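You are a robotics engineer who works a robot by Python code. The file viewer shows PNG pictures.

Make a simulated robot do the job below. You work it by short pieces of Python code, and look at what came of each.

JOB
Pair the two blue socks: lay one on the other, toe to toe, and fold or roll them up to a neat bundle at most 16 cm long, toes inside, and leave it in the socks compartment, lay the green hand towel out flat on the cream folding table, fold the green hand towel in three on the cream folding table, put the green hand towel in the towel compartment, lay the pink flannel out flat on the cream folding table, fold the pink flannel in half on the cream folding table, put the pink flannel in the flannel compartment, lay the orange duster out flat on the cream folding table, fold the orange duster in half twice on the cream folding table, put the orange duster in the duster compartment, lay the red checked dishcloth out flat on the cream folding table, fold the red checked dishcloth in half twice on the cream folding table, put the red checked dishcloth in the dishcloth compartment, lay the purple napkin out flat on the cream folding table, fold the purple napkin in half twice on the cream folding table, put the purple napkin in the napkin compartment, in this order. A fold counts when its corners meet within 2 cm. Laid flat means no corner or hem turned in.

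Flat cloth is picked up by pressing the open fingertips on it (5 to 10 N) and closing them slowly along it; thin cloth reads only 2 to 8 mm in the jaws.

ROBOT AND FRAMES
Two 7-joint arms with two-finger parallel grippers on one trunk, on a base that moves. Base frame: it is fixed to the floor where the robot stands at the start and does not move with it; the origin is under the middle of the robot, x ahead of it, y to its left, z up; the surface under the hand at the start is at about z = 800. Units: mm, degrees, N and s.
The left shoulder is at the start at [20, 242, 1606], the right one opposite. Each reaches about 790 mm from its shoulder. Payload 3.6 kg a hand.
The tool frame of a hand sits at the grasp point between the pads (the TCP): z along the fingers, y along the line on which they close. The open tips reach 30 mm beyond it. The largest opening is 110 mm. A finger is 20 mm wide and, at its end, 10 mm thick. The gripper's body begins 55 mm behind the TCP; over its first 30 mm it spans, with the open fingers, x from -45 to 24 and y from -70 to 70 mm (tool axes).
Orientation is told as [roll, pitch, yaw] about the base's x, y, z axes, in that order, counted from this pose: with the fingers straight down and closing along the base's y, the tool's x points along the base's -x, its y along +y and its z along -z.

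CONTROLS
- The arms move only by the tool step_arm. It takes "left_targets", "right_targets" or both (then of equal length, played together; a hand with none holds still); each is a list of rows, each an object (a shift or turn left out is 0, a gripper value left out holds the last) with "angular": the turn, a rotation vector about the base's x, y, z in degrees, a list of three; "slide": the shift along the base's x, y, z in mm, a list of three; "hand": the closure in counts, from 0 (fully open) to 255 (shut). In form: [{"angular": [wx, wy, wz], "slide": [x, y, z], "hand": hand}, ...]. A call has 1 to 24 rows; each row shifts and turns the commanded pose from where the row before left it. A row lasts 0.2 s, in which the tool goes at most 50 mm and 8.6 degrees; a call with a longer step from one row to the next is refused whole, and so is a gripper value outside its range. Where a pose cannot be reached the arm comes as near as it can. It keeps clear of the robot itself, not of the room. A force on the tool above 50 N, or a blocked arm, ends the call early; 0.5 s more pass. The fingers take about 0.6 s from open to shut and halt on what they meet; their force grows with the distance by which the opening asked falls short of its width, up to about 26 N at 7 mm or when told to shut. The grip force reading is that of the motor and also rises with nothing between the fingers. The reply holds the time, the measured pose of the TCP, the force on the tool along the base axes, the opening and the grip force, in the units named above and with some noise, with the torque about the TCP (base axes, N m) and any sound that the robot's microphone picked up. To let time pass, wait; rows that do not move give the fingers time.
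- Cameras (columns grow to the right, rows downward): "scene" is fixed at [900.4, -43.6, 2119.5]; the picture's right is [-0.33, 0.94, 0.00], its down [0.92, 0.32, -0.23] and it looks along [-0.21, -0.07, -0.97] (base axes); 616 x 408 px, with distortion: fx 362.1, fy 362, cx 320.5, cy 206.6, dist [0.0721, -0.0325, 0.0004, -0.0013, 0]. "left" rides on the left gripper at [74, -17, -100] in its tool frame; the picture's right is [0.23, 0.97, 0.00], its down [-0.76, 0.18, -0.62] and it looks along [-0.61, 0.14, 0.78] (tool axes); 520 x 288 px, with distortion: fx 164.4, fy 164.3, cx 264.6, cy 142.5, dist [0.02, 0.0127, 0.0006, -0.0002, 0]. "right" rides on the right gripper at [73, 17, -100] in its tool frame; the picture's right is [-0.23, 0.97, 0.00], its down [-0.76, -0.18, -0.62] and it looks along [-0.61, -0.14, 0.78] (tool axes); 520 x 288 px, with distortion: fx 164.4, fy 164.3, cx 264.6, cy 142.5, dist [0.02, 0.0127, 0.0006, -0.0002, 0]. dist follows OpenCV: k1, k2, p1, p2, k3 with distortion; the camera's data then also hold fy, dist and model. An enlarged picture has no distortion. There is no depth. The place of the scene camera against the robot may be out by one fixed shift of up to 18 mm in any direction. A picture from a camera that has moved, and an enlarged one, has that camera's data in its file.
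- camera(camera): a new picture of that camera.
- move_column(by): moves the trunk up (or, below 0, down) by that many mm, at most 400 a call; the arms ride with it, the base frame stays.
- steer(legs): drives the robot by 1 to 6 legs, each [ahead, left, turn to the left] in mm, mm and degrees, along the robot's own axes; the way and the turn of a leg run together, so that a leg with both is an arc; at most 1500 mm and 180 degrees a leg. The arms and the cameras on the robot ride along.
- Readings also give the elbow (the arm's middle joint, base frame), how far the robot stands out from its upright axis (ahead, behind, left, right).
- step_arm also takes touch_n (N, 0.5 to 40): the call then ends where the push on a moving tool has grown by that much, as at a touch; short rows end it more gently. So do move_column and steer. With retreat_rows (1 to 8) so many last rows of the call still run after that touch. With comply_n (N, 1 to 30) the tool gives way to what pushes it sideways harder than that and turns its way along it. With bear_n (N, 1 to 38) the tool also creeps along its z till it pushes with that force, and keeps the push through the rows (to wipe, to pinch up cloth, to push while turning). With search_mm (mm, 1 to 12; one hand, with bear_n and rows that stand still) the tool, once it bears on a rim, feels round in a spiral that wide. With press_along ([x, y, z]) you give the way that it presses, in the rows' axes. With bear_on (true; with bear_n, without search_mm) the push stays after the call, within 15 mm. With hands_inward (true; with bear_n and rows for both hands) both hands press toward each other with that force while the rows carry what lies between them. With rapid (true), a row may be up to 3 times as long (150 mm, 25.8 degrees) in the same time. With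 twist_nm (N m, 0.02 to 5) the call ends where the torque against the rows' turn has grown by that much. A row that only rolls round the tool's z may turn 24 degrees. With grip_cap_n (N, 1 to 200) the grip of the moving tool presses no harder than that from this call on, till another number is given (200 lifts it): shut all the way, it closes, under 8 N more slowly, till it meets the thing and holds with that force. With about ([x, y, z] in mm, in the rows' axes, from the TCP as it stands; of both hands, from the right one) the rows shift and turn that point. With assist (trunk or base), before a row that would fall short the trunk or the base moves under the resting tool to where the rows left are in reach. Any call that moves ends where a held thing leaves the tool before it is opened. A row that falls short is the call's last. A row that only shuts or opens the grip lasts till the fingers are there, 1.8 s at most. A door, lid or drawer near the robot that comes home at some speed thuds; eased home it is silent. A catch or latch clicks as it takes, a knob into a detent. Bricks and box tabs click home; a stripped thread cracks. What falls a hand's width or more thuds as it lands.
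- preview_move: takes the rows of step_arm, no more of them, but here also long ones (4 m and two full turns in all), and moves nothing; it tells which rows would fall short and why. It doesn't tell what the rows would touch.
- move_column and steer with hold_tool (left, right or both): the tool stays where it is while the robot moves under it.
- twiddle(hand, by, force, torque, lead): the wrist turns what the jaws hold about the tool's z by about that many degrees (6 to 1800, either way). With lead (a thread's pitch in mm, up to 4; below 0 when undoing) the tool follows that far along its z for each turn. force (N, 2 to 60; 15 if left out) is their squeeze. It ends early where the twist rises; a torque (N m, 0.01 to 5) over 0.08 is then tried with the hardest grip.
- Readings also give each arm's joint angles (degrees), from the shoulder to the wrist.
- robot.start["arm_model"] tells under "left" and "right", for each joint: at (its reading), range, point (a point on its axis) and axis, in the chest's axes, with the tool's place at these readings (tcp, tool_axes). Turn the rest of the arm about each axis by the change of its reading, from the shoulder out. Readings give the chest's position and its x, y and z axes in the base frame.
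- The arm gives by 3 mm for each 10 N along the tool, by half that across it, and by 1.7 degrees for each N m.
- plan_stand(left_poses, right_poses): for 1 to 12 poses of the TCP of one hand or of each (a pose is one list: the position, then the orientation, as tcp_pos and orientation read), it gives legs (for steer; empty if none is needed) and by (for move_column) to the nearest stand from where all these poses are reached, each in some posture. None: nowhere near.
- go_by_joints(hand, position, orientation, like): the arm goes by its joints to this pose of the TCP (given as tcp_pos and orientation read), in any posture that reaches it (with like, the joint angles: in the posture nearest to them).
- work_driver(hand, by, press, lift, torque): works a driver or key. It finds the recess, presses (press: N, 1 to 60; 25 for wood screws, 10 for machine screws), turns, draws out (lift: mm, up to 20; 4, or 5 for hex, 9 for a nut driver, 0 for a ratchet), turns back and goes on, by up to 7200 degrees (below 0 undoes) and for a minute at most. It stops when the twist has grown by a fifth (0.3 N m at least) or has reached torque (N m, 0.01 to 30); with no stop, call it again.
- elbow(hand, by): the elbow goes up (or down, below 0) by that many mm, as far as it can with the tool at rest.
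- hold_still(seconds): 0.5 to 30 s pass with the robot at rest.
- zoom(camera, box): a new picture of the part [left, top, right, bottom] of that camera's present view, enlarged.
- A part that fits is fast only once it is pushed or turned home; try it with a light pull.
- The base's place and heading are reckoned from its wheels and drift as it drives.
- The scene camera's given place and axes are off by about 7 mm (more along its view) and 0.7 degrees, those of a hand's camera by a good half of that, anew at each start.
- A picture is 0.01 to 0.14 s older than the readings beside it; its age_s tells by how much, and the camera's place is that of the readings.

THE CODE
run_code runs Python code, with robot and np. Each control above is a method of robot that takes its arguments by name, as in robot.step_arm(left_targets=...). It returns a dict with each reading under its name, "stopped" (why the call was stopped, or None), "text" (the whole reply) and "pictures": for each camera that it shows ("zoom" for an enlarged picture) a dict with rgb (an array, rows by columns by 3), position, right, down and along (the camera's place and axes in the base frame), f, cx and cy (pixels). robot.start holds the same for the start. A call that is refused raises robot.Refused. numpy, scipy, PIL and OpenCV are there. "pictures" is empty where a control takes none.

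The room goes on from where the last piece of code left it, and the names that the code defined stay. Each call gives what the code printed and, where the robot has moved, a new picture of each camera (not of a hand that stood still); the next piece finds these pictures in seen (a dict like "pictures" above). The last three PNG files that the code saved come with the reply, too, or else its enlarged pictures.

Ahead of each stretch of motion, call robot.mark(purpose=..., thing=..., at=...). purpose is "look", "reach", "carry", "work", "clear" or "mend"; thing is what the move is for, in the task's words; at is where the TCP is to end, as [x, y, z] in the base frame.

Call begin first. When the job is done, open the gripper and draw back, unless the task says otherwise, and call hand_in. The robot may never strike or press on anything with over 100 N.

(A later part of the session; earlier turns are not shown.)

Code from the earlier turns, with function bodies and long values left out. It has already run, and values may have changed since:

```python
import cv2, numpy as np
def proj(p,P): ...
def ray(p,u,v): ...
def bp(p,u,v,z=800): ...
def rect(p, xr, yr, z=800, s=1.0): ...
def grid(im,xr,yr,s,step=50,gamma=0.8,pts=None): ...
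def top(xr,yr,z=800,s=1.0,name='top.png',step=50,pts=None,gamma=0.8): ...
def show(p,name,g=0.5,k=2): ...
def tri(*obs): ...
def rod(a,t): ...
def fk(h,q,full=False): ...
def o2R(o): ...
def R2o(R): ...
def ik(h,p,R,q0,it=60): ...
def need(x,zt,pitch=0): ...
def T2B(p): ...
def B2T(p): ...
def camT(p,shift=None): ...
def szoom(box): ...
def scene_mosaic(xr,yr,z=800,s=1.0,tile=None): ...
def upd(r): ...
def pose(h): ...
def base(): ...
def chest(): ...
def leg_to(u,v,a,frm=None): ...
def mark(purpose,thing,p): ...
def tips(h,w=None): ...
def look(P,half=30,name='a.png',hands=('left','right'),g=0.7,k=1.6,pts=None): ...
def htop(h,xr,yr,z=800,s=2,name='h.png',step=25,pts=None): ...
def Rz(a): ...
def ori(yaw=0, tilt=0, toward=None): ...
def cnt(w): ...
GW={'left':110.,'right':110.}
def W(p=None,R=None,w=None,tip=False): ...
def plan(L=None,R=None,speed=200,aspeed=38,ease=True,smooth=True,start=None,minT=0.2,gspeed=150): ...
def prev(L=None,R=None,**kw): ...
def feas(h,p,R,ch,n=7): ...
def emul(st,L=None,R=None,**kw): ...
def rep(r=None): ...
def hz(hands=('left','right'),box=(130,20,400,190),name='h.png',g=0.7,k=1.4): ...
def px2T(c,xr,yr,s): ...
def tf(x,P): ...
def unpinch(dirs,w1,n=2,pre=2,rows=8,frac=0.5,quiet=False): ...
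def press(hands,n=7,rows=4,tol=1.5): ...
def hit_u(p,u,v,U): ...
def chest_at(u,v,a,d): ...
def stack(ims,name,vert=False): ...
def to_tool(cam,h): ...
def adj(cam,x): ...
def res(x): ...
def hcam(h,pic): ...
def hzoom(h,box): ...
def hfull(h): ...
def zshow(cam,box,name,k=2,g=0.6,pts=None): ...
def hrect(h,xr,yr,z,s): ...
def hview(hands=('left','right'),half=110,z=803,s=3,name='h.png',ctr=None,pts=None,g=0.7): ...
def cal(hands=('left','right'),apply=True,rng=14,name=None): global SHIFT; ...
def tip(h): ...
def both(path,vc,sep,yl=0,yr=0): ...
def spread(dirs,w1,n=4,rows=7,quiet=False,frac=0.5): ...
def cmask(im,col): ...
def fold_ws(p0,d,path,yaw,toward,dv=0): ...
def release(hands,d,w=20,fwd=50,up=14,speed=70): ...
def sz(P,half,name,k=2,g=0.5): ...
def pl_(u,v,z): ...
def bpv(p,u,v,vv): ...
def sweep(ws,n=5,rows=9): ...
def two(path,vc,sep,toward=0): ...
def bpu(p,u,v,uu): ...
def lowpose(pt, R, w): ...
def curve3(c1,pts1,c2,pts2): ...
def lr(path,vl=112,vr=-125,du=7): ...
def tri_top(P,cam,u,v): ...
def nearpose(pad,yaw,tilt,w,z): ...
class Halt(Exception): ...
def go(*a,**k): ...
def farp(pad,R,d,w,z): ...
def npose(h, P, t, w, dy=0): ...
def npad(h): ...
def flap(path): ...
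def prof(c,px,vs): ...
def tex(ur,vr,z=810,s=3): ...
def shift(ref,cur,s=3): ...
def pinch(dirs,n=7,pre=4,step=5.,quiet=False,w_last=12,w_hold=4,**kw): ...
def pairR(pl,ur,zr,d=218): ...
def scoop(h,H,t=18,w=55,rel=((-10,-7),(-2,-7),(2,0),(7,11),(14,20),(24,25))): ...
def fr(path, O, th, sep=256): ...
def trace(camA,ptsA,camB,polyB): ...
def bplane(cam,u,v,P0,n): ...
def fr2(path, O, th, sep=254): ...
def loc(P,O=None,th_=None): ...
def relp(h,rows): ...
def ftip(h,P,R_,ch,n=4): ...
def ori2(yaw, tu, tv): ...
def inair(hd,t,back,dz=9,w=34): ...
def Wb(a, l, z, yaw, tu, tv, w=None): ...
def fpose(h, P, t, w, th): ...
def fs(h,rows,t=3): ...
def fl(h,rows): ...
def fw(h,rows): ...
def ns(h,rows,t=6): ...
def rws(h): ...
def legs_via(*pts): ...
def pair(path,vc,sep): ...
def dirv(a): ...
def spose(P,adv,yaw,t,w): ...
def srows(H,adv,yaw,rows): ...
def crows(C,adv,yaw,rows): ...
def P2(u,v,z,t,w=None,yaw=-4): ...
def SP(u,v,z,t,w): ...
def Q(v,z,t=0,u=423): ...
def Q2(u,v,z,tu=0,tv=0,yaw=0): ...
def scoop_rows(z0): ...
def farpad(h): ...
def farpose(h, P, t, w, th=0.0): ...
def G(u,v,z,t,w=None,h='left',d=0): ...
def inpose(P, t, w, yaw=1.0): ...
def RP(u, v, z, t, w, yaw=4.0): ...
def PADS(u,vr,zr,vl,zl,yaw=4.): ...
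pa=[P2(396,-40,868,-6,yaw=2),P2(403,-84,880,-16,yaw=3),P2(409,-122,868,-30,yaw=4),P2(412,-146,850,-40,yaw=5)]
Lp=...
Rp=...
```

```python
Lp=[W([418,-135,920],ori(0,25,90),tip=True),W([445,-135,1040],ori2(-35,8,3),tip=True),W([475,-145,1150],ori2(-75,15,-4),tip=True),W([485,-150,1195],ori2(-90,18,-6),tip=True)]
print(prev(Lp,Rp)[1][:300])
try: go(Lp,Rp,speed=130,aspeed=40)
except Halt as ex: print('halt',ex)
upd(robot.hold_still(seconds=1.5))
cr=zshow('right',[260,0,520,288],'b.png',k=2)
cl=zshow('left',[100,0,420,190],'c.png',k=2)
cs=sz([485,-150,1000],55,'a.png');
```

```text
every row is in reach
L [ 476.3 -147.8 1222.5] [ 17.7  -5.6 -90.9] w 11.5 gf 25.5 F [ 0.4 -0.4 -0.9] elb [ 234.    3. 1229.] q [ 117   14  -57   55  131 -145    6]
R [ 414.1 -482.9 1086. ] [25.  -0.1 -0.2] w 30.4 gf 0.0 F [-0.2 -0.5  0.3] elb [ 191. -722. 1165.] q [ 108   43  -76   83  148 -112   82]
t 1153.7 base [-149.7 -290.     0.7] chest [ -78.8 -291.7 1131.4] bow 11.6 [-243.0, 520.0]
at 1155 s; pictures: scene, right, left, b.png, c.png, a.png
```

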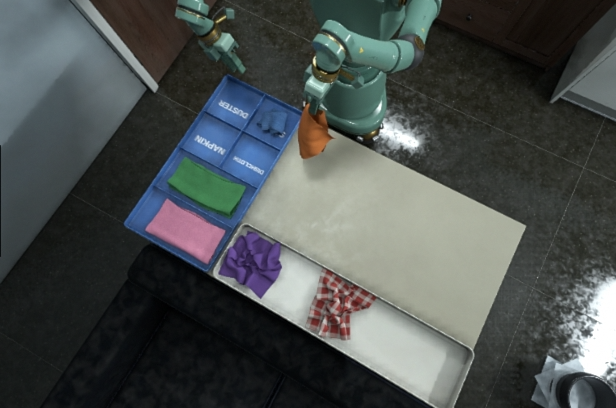

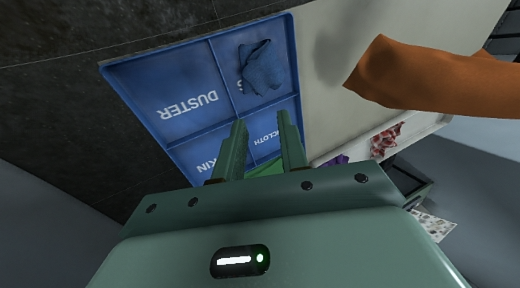

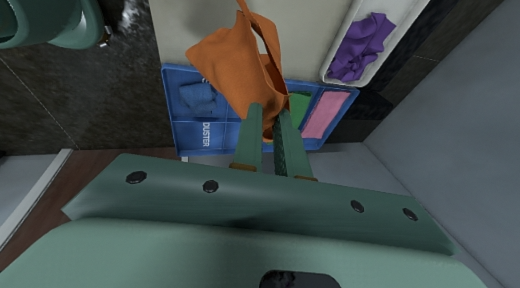

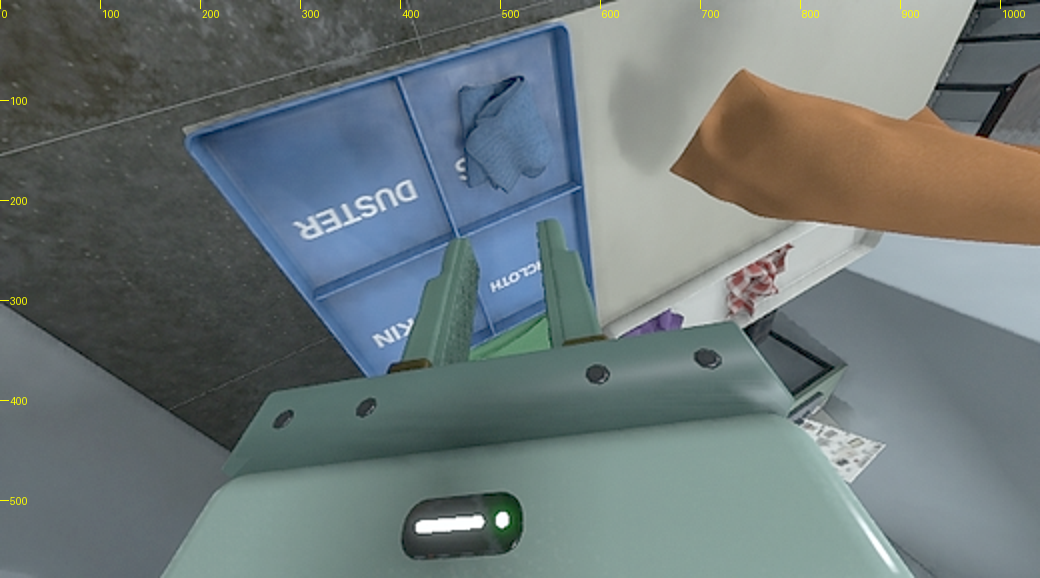

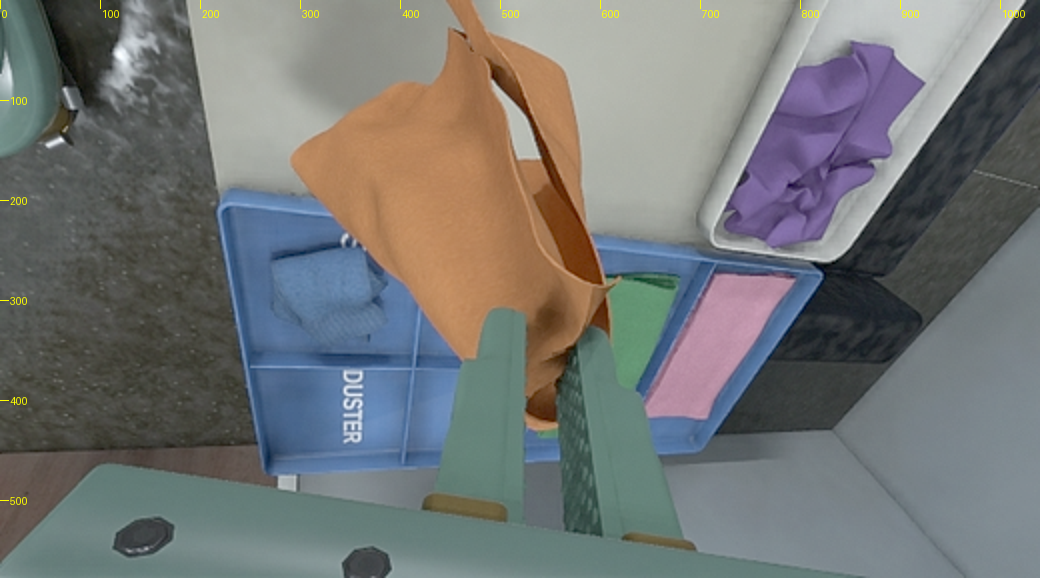

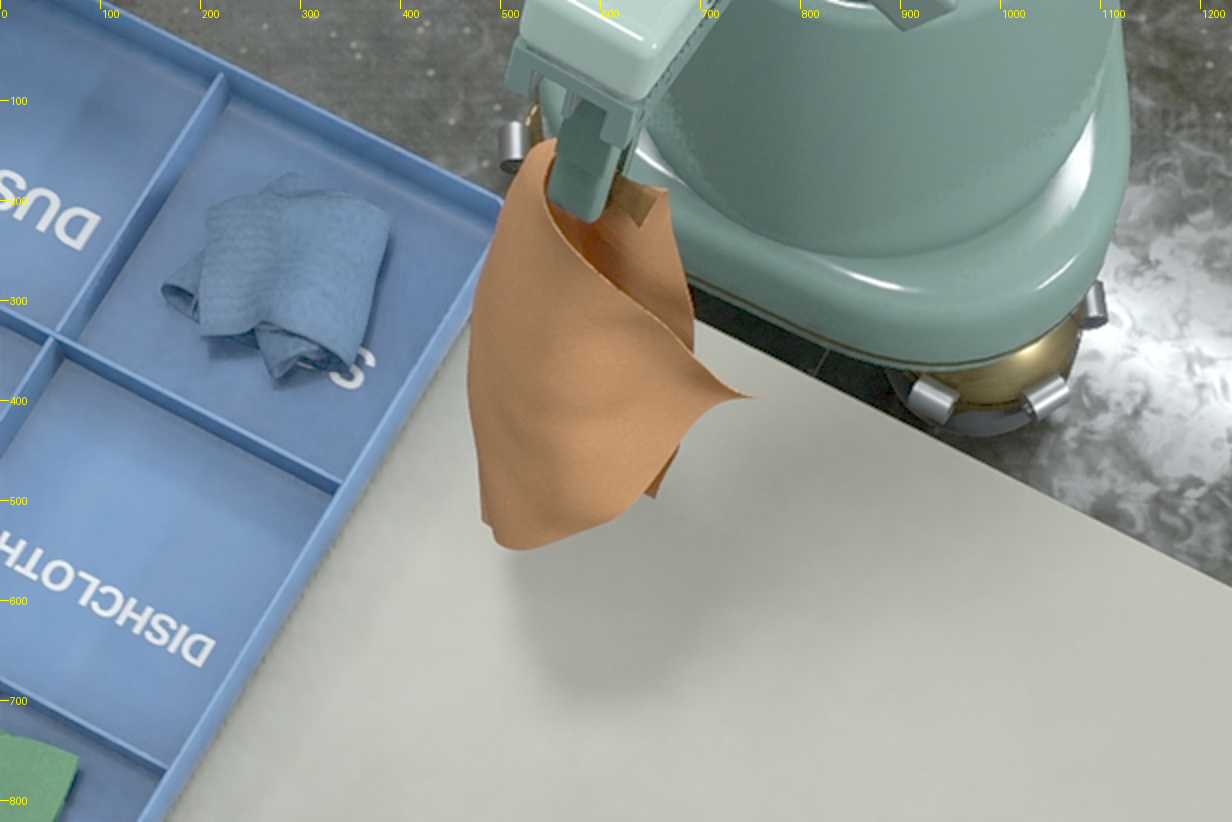

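```python
print('B-left',tri((cs,755,397),(cr,927,108)))
print('bottom',tri((cs,655,497),(cr,671,170)),tri((cs,483,522),(cr,671,170)),tri((cl,517,160),(cr,671,170)))
print('near',tri((cs,667,190),(cr,743,69)),tri((cl,292,157),(cr,743,69)))
print('T-right',tri((cs,655,497),(cl,450,30)),tri((cs,667,190),(cl,450,30)))
print('T-left',tri((cs,640,227),(cl,622,277)),tip('left'))
cl2=zshow('left',[180,0,330,90],'c.png',k=2)
cr2=zshow('right',[330,10,520,130],'b.png',k=2)
```

```text
B-left (array([ 467.6,  -90.3, 1043.6]), array([0.3, 0.3]))
bottom (array([ 498.7, -158.5,  875.5]), array([36.9, 36.9])) (array([ 519.7, -200.2,  885.9]), array([3.3, 3.3])) (array([ 547.1, -189. ,  881.8]), array([24., 24.]))
near (array([ 389.7, -195.2,  970.1]), array([24.4, 24.4])) (array([ 412.3, -193.6,  954. ]), array([1.1, 1.1]))
T-right (array([ 495.4, -119. ,  953.4]), array([3.7, 3.7])) (array([ 458.4, -111.8, 1171.6]), array([25.8, 25.8]))
T-left (array([ 494.6, -126.7, 1201.3]), array([5.7, 5.7])) [ 485.4 -150.7 1194. ]
at 1155 s; pictures: c.png, b.png
```

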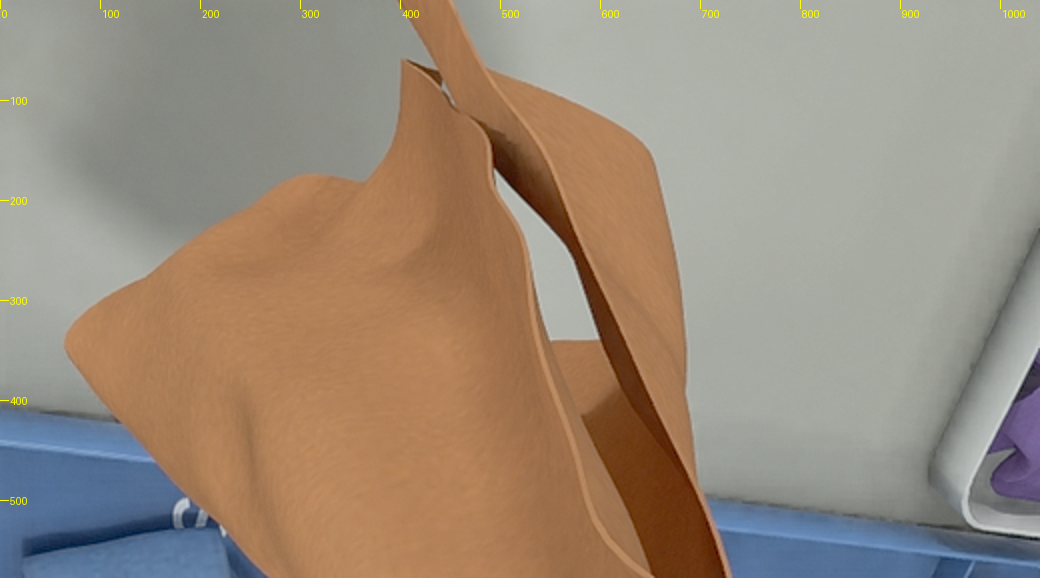

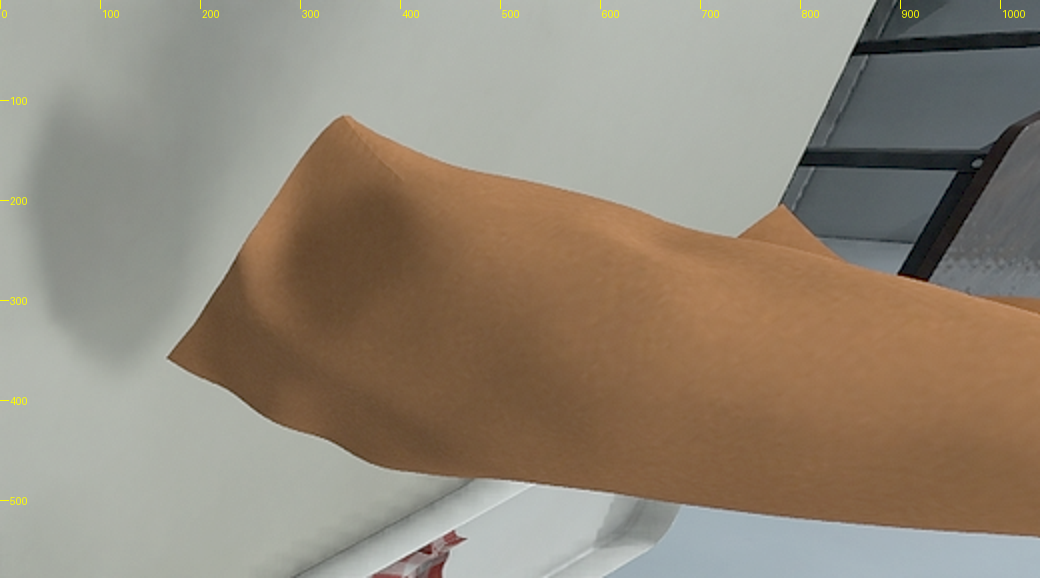

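```python
for yw_,t_ in ((-180,45),(-180,30),(-170,45),(-160,45)):
    print(yw_,t_,prev([W([495,-135,1195],ori(-135,30,0),tip=True),W([505,-120,1195],ori(yw_,t_,0),tip=True)],None)[1][:200])
```

```text
-180 45 every row is in reach
-180 30 every row is in reach
-170 45 every row is in reach
-160 45 every row is in reach
at 1155 s; pictures: scene
```

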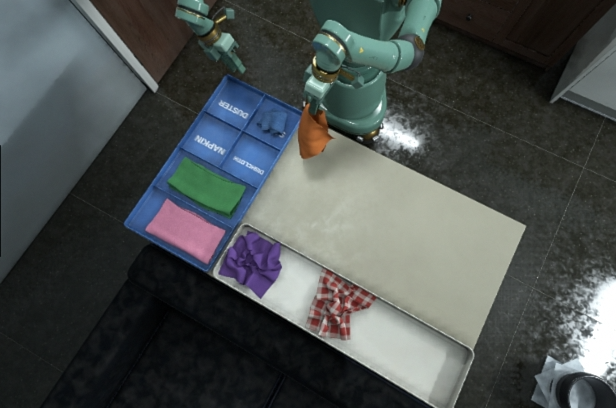

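```python
mark('mend','orange duster',[480,-120,1215])
try: go([W([495,-135,1195],ori(-135,32,0),tip=True),W([505,-120,1195],ori(-185,52,0),tip=True)],None,speed=100,aspeed=40)
except Halt as ex: print('halt',ex)
upd(robot.hold_still(seconds=1.2))
cr=zshow('right',[300,0,520,160],'b.png',k=2)
cl=zshow('left',[100,0,420,288],'c.png',k=2)
cs=sz([495,-130,1030],45,'a.png');
```

```text
L [ 481.4 -120.6 1213.6] [ -6.7  51.7 171.7] w 10.8 gf 24.0 F [ 0.6  0.3 -0.3] elb [ 235.   53. 1120.] q [  97   22  -41   95   88 -134  -95]
R [ 414.  -482.9 1085.9] [25.  -0.1 -0.1] w 30.4 gf 0.1 F [-0.7 -0.5  0.8] elb [ 192. -722. 1160.] q [ 109   43  -75   83  148 -113   82]
t 1158.7 base [-149.7 -290.     0.7] chest [ -76.7 -291.3 1127.4] bow 12.0 [-243.0, 520.0]
at 1162 s; pictures: scene, left, b.png, c.png, a.png
```

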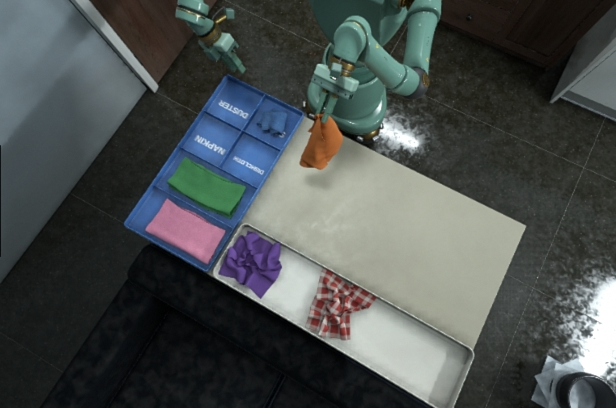

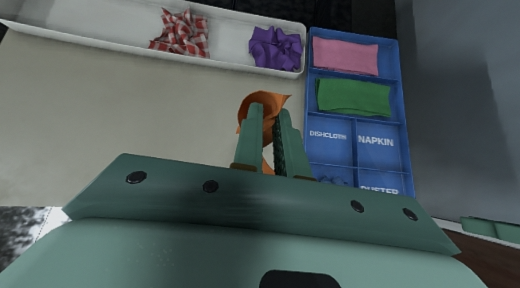

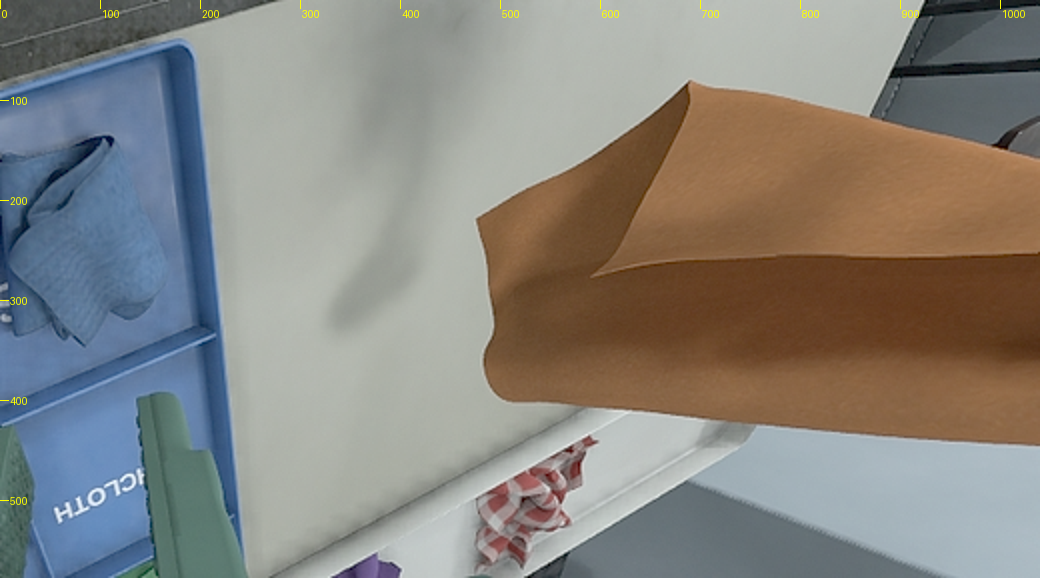

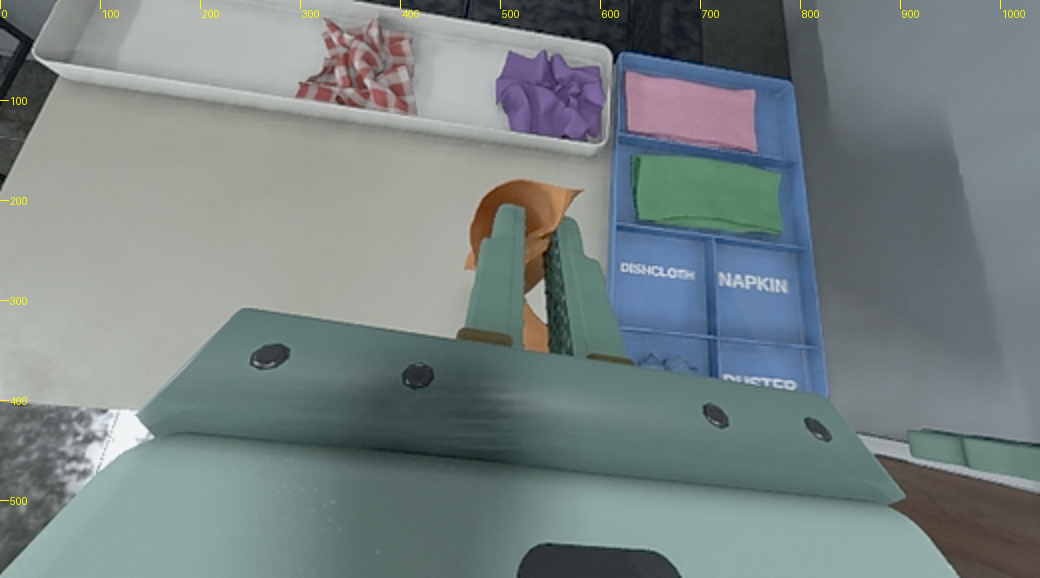

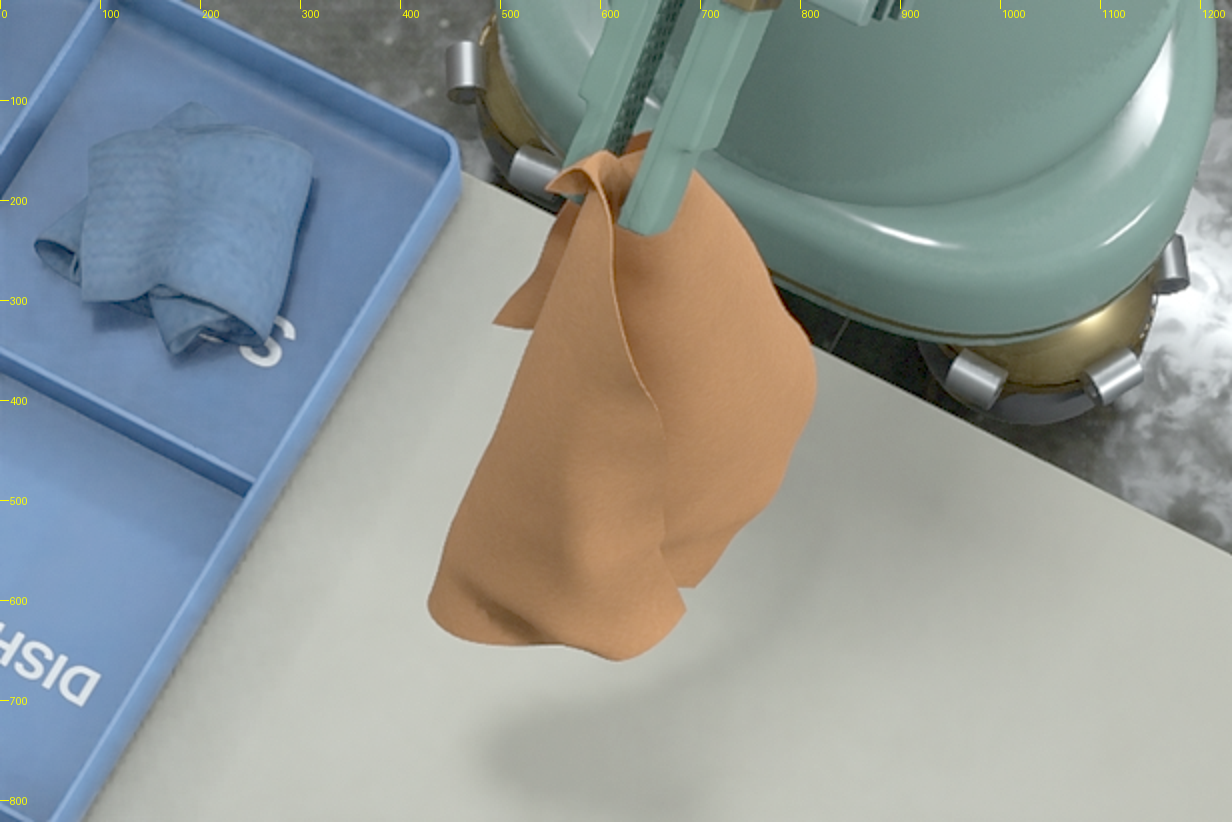

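```python
c,err=tri((cs,493,323),(cr,591,277));print(c,err,np.linalg.norm(c-tip('left')))
print('fold',tri((cs,815,375),(cr,691,81)),tri((cs,790,310),(cr,691,81)),'bottom',tri((cs,695,587),(cr,477,218)))
print(trace(cs,[(515,290),(533,272),(545,240),(565,205)],cr,[(591,277),(650,262),(720,258),(800,255),(900,255),(1035,253)]).round(0))
print(trace(cs,[(510,327),(532,329)],cr,[(591,277),(612,255),(640,195),(665,145),(691,90)]).round(0))
print(cr['position'])
```

```text
[ 479.1 -190.5 1007.1] [0.6 0.6] 202.12299118875524
fold (array([424.4, -84.3, 968. ]), array([1.5, 1.5])) (array([ 415.8, -103.9,  980.5]), array([3.2, 3.2])) bottom (array([ 491.9, -100. ,  875.1]), array([2.2, 2.2]))
[[ 471. -186. 1024.    0.]
 [ 469. -179. 1040.    0.]
 [ 465. -176. 1062.    0.]
 [ 462. -169. 1089.    0.]]
[[ 478. -185. 1006.    0.]
 [ 474. -178. 1006.    0.]]
[ 334.4 -507.8 1187. ]
at 1162 s; pictures: none, as the robot has not moved
```

```python
ya=104;Pg=np.array([472,-171,1018.])
Rp=[W([470,-380,1040],ori(50,45,95),24,tip=True),W(Pg-dirv(ya)*110+[0,0,14],ori(ya-8,66,ya),24,tip=True),W(Pg-dirv(ya)*42+[0,0,6],ori(ya,72),24,tip=True)]
print(prev(None,Rp+[W(Pg,ori(ya,72),24,tip=True)])[1][:300])
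mark('mend','orange duster',list(Pg-dirv(ya)*28+[0,0,9]))
try: go(None,Rp,speed=130,aspeed=42)
except Halt as ex: print('halt',ex)
cr=zshow('right',[180,40,340,170],'b.png',k=2)
cs=sz(c+[0,-10,10],26,'a.png');print(tip('right'))
```

```text
right hand would fall short: row 14 (row 14: the arm is stretched; short by 9.0 mm and 3.0 degrees; another posture of the arm reaches the last pose; with assist the robot looks for a place from which the rows are in reach)
Traceback (most recent call last):
  File "code534", line 5, in <module>
    try: go(None,Rp,speed=130,aspeed=42)
         ~~^^^^^^^^^^^^^^^^^^^^^^^^^^^^^
  File "code160", line 4, in go
    r=_go(*a,**k)
  File "code11", line 66, in go
    if 'every row is in reach' not in t or 'short' in t: raise RuntimeError('not moved: '+t)
                                                         ^^^^^^^^^^^^^^^^^^^^^^^^^^^^^^^^^^^
RuntimeError: not moved: right hand would fall short: row 13 (row 13: the arm is stretched; short by 6.0 mm and 2.0 degrees; another posture of the arm reaches the last pose; with assist the robot looks for a place from which the rows are in reach)
at 1162 s; pictures: scene
```

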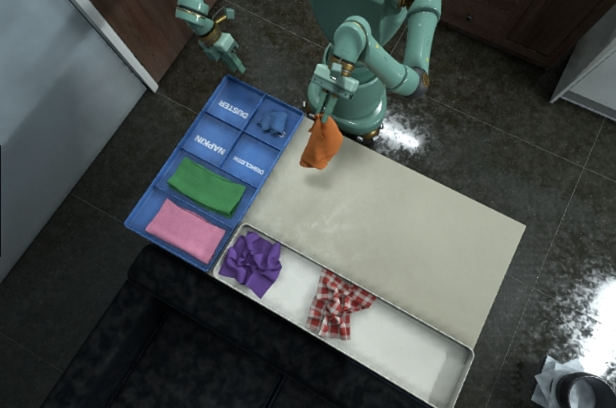

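```python
for ya in (96,92,88):
    Pg=np.array([474,-171,1018.])
    Rp=[W([455,-380,1040],ori(45,45,88),26,tip=True),W(Pg-dirv(ya)*110+[0,0,14],ori(ya-8,64,ya),26,tip=True),W(Pg-dirv(ya)*42+[0,0,6],ori(ya,70),26,tip=True)]
    t=prev(None,Rp+[W(Pg,ori(ya,70),26,tip=True)])[1][:300];print(ya,t)
    if 'short' not in t: break
mark('mend','orange duster',list(Pg-dirv(ya)*28+[0,0,9]))
try: go(None,Rp,speed=130,aspeed=42)
except Halt as ex: print('halt',ex)
cr=zshow('right',[180,40,340,170],'b.png',k=2)
cs=sz(c+[0,-10,10],26,'a.png');print(tip('right'))
```

```text
96 every row is in reach
L [ 481.2 -120.8 1213.6] [ -6.6  51.7 171.8] w 10.8 gf 24.4 F [ 0.6  1.2 -0.5] elb [ 235.   53. 1120.] q [  97   22  -41   95   88 -134  -95]
R [ 481.6 -241.4 1035.2] [  0.1 -69.9  95.9] w 26.5 gf 0.0 F [-0.4 -0.1  0.5] elb [ 243. -534. 1029.] q [ 80   4 -38  51 129 -92 -36]
t 1165.5 base [-149.7 -290.     0.7] chest [ -76.6 -291.3 1127.3] bow 12.0 [-243.0, 520.0]
[ 478.7 -213.3 1024.9]
at 1165 s; pictures: scene, right, b.png, a.png
```

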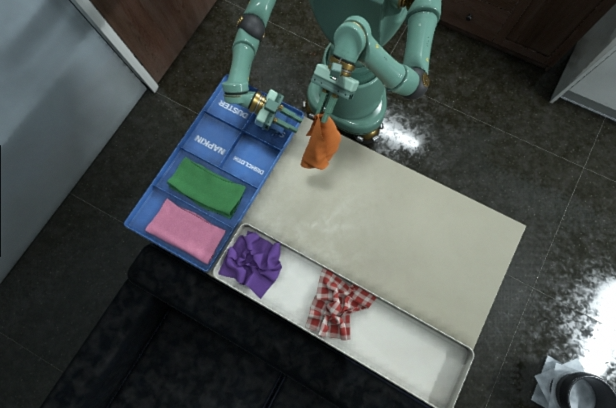

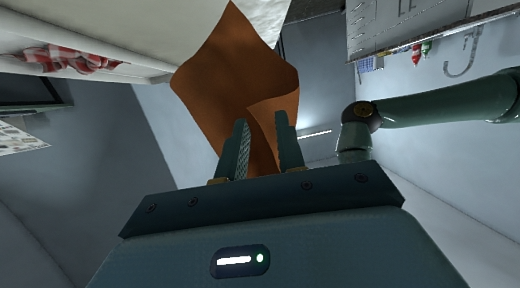

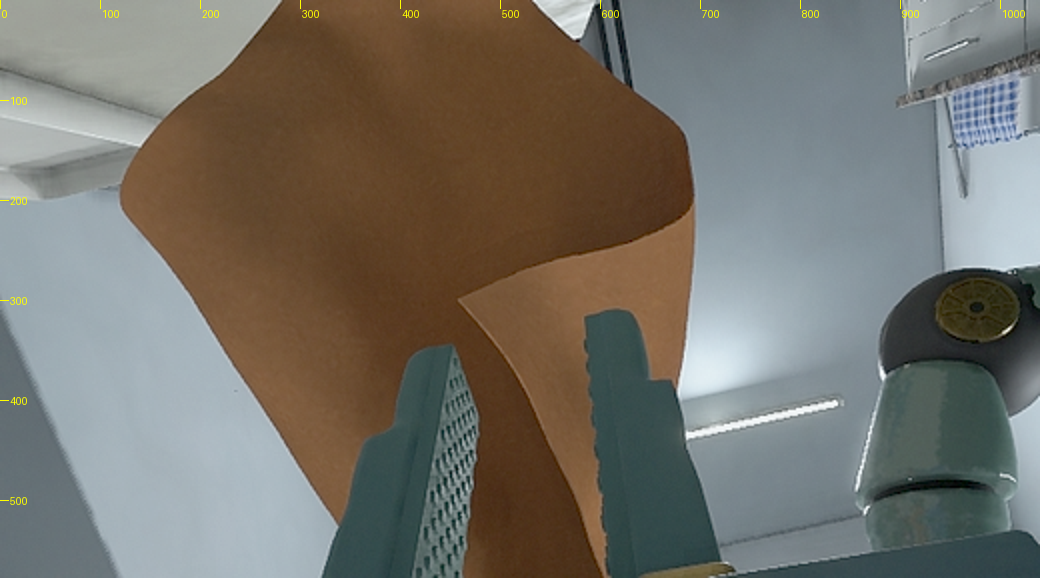

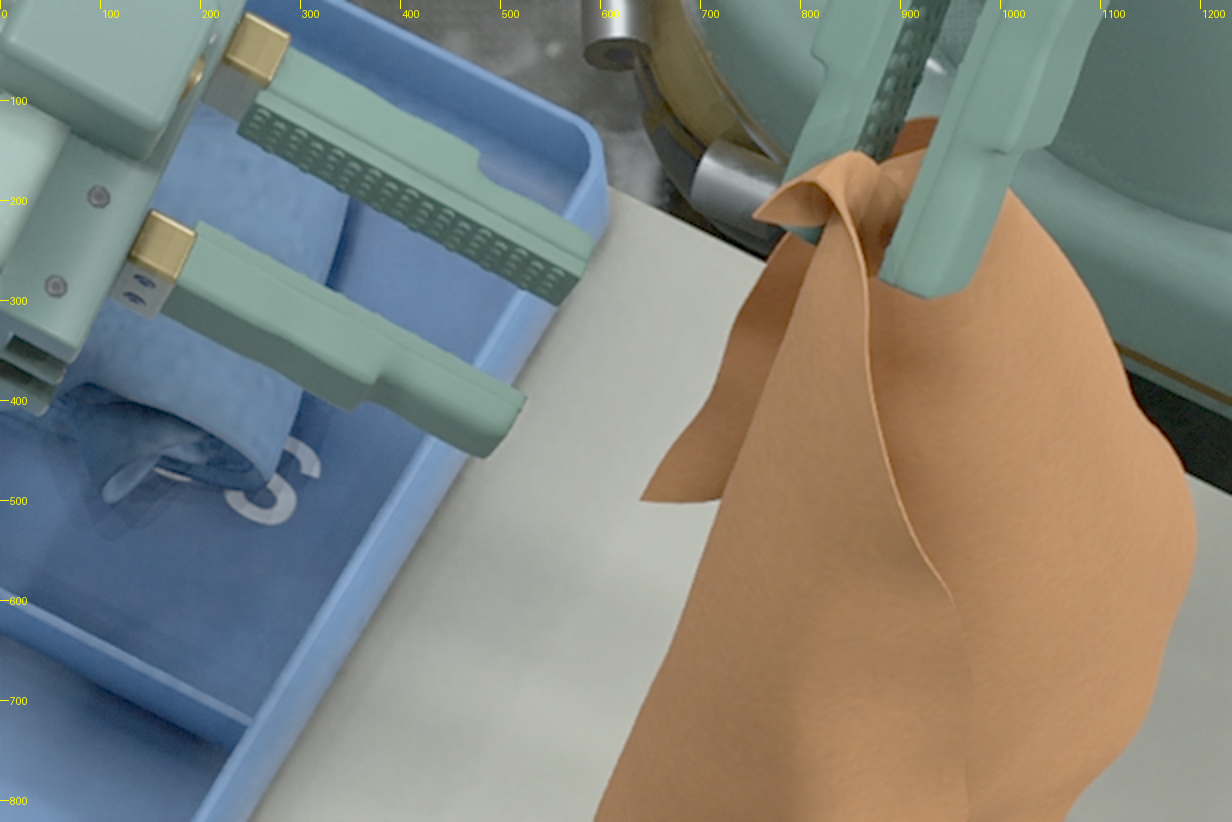

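```python
c2,err=tri((cs,640,500),(cr,459,299));print(c2,err)
Pg=c2+np.array([-6,22,9.5]);print(Pg)
try: go(None,[W(Pg-dirv(ya)*18+[2,0,3],ori(ya,70),26,tip=True),W(Pg,ori(ya,70),22,tip=True)],speed=45)
except Halt as ex: print('halt',ex)
cr=zshow('right',[205,60,325,150],'b.png',k=2)
P,R_=pose('right');print(tip('right'))
```

```text
[ 492.8 -189.  1008.7] [0.2 0.2]
[ 486.8 -167.  1018.2]
L [ 481.1 -120.7 1213.6] [ -6.6  51.7 171.8] w 10.8 gf 23.4 F [0.1 1.2 0.1] elb [ 235.   51. 1115.] q [  96   21  -40   95   88 -134  -95]
R [ 490.7 -194.7 1026.7] [ -0.1 -70.1  96.4] w 22.5 gf 0.0 F [0.2 0.7 1.3] elb [ 246. -484. 1056.] q [ 84  -5 -38  36 127 -90 -44]
t 1167.4 base [-149.7 -290.     0.7] chest [ -77.6 -291.5 1128.7] bow 11.9 [-243.0, 520.0]
[ 487.6 -166.7 1016.5]
at 1167 s; pictures: scene, right, b.png
```

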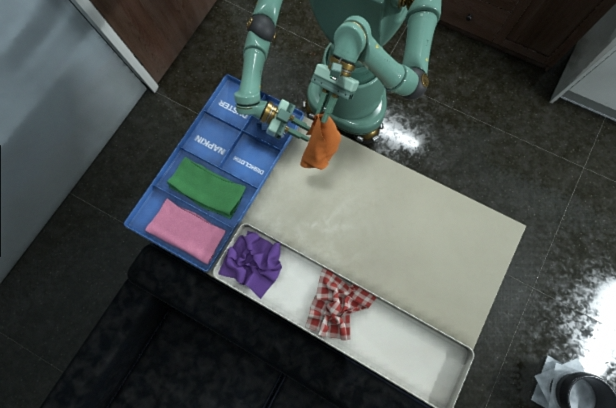

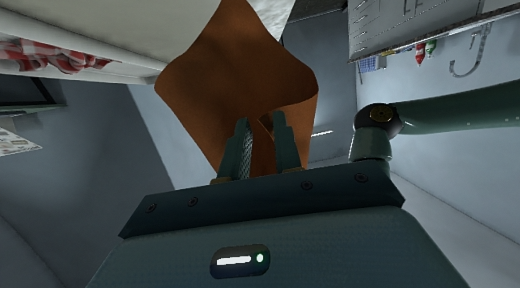

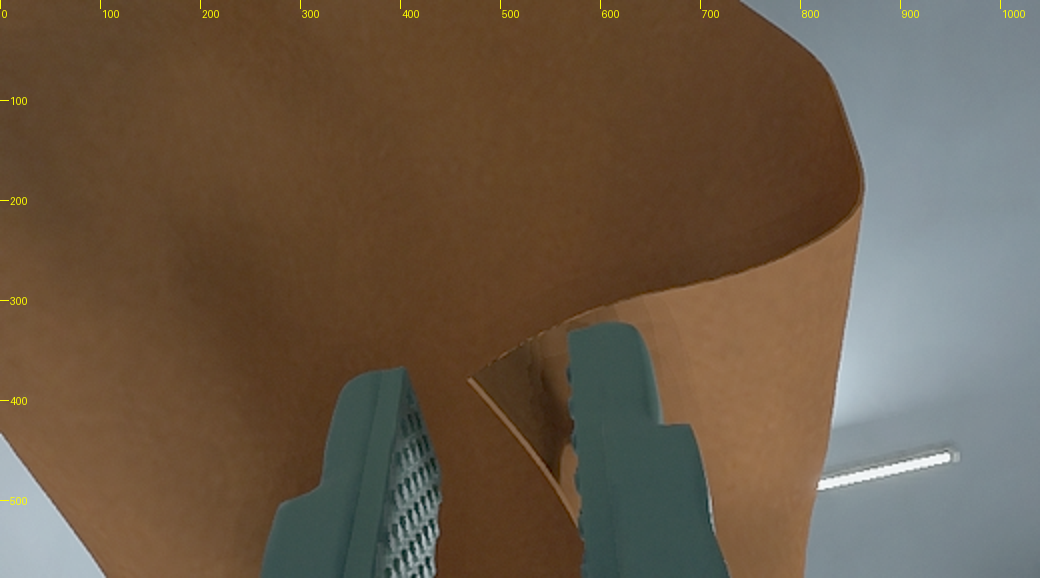

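```python
cs=sz([490,-180,1012],14,'a.png')
cr=zshow('right',[205,60,325,150],'b.png',k=2)
P,R_=pose('right')
for x in (14,10,6,0):
    q=bplane(cr,468,378,P+R_[:,0]*x,R_[:,0]);print(x,(R_.T@(q-tip('right'))).round(1),q.round(1),proj(cs,q)[0].round())
```

```text
14 [ 14.   -1.9 -17.9] [ 491.9 -187.9 1009.4] [556. 399.]
10 [ 10.   -3.3 -10.7] [ 492.3 -179.7 1010.7] [618. 430.]
6 [ 6.  -4.7 -3.5] [ 492.8 -171.5 1012. ] [680. 461.]
0 [ 0.  -6.7  7.3] [ 493.5 -159.2 1014. ] [773. 508.]
at 1167 s; pictures: a.png, b.png
```

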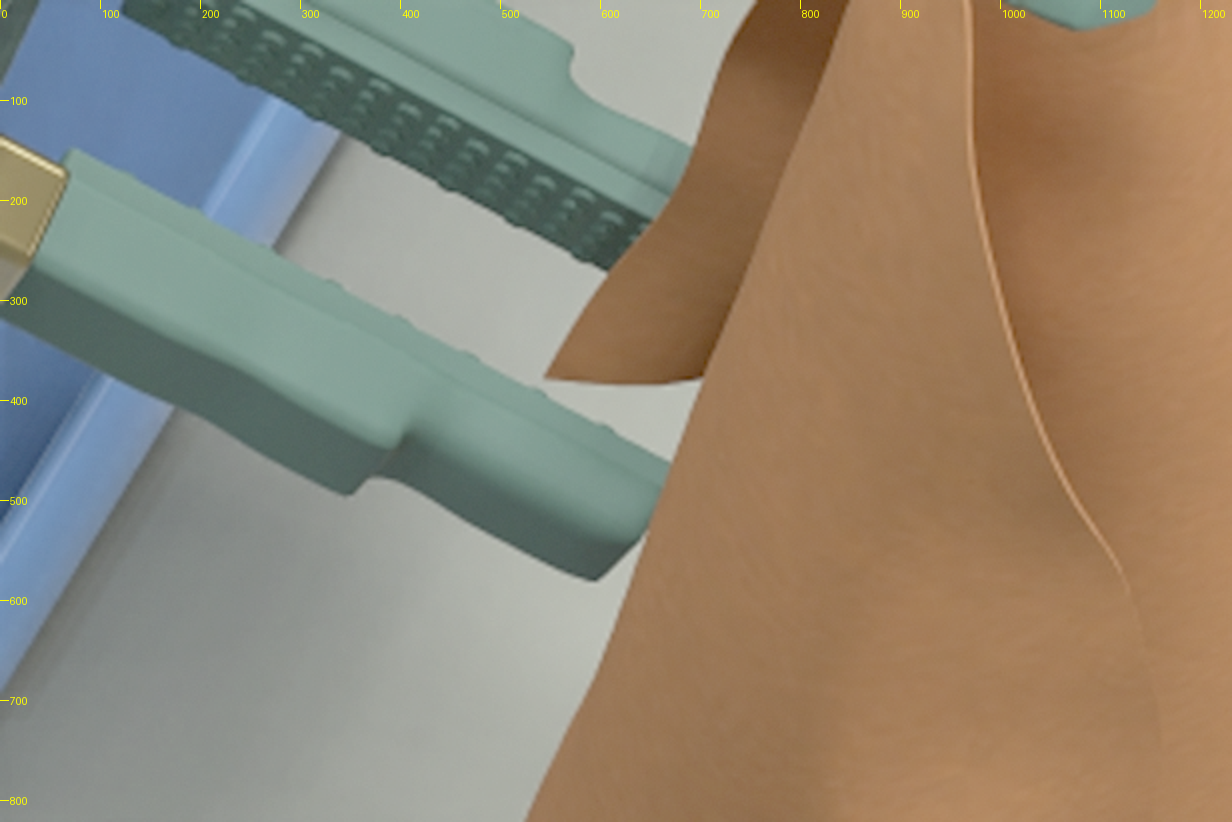

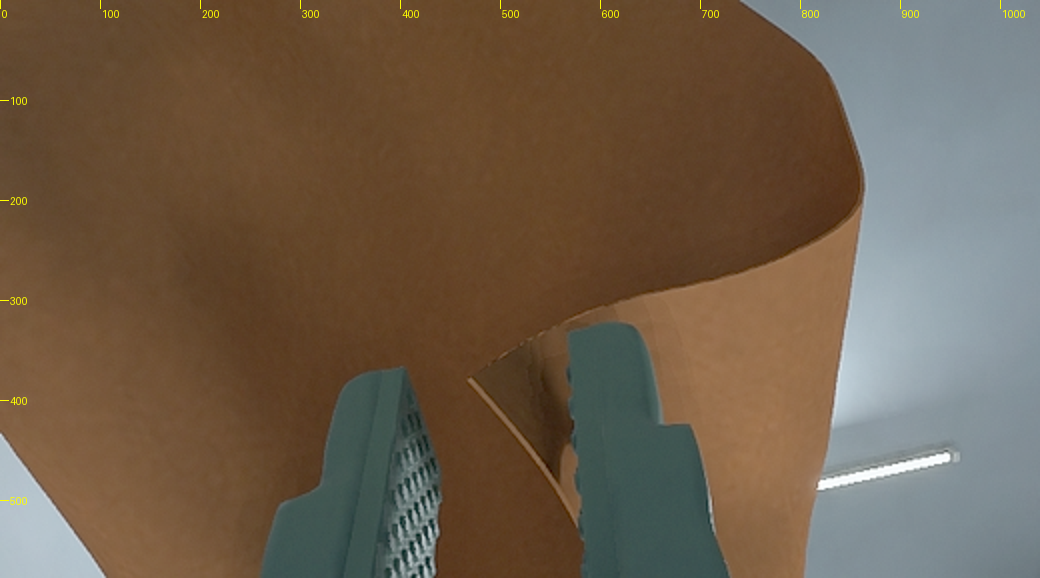

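```python
r=upd(robot.step_arm(right_targets=[{'hand':255,'slide':[float(x) for x in T2B([-3,0,0])]},{'hand':255,'slide':[0,0,0]}]));GW['right']=0;GW['left']=0;rep(r)
mark('mend','orange duster',[485,-275,1135])
Lp=[W([500,-105,1175],ori(-150,38,0),tip=True),W([495,-85,1135],ori(-112,22,0),tip=True),W([490,-75,1110],ori(-90,12,0),tip=True)]
Rp=[W([485,-215,1035],ori(94,52),tip=True),W([487,-258,1075],ori2(91,6,22),tip=True),W([490,-275,1110],ori(90,12,0),tip=True)]
print([np.linalg.norm(a[0]+30*a[1][:,2]-b[0]-30*b[1][:,2]).round() for a,b in zip(Lp,Rp)],prev(Lp,Rp)[1][:300])
try: go(Lp,Rp,speed=110,aspeed=45)
except Halt as ex: print('halt',ex)
cl=zshow('left',[120,0,420,170],'c.png',k=2)
cr=zshow('right',[120,0,420,170],'b.png',k=2)
cs=sz([490,-175,1000],50,'a.png');print(tip('left'),tip('right'))
```

```text
L [ 481.1 -120.7 1213.5] [ -6.6  51.7 171.8] w 10.8 gf 24.5 F [-0.2 -0.3  0.6] elb [ 235.   51. 1115.] q [  96   21  -40   95   88 -134  -95]
R [ 487.8 -196.6 1028.1] [ -0.1 -70.2  96.2] w 1.7 gf 26.5 F [-1.  -0.1 -0.2] elb [ 247. -492. 1048.] q [ 83  -4 -38  39 127 -90 -43]
t 1168.0 base [-149.7 -290.     0.7] chest [ -77.5 -291.6 1128.7] bow 11.9 [-243.0, 520.0]
[np.float64(179.0), np.float64(183.0), np.float64(200.0)] every row is in reach
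L [ 484.9  -74.4 1140.4] [ 12.5  -0.1 -90.2] w 11.4 gf 25.1 F [ 0.1 -0.6 -0.4] elb [ 225.   62. 1190.] q [ 112   24  -66   62  131 -140   -1]
R [ 483.1 -272.9 1140.1] [-12.   -0.1  90.3] w 1.7 gf 25.9 F [ 0.3 -0.4  0.2] elb [ 227. -431. 1221.] q [ 118  -13  -67   27  119 -130   -4]
t 1171.9 base [-149.7 -290.     0.7] chest [ -78.1 -291.9 1129.7] bow 11.7 [-243.0, 520.0]
[ 491.4  -74.4 1111.1] [ 489.4 -272.8 1110.8]
at 1174 s; pictures: scene, right, left, c.png, b.png, a.png
```

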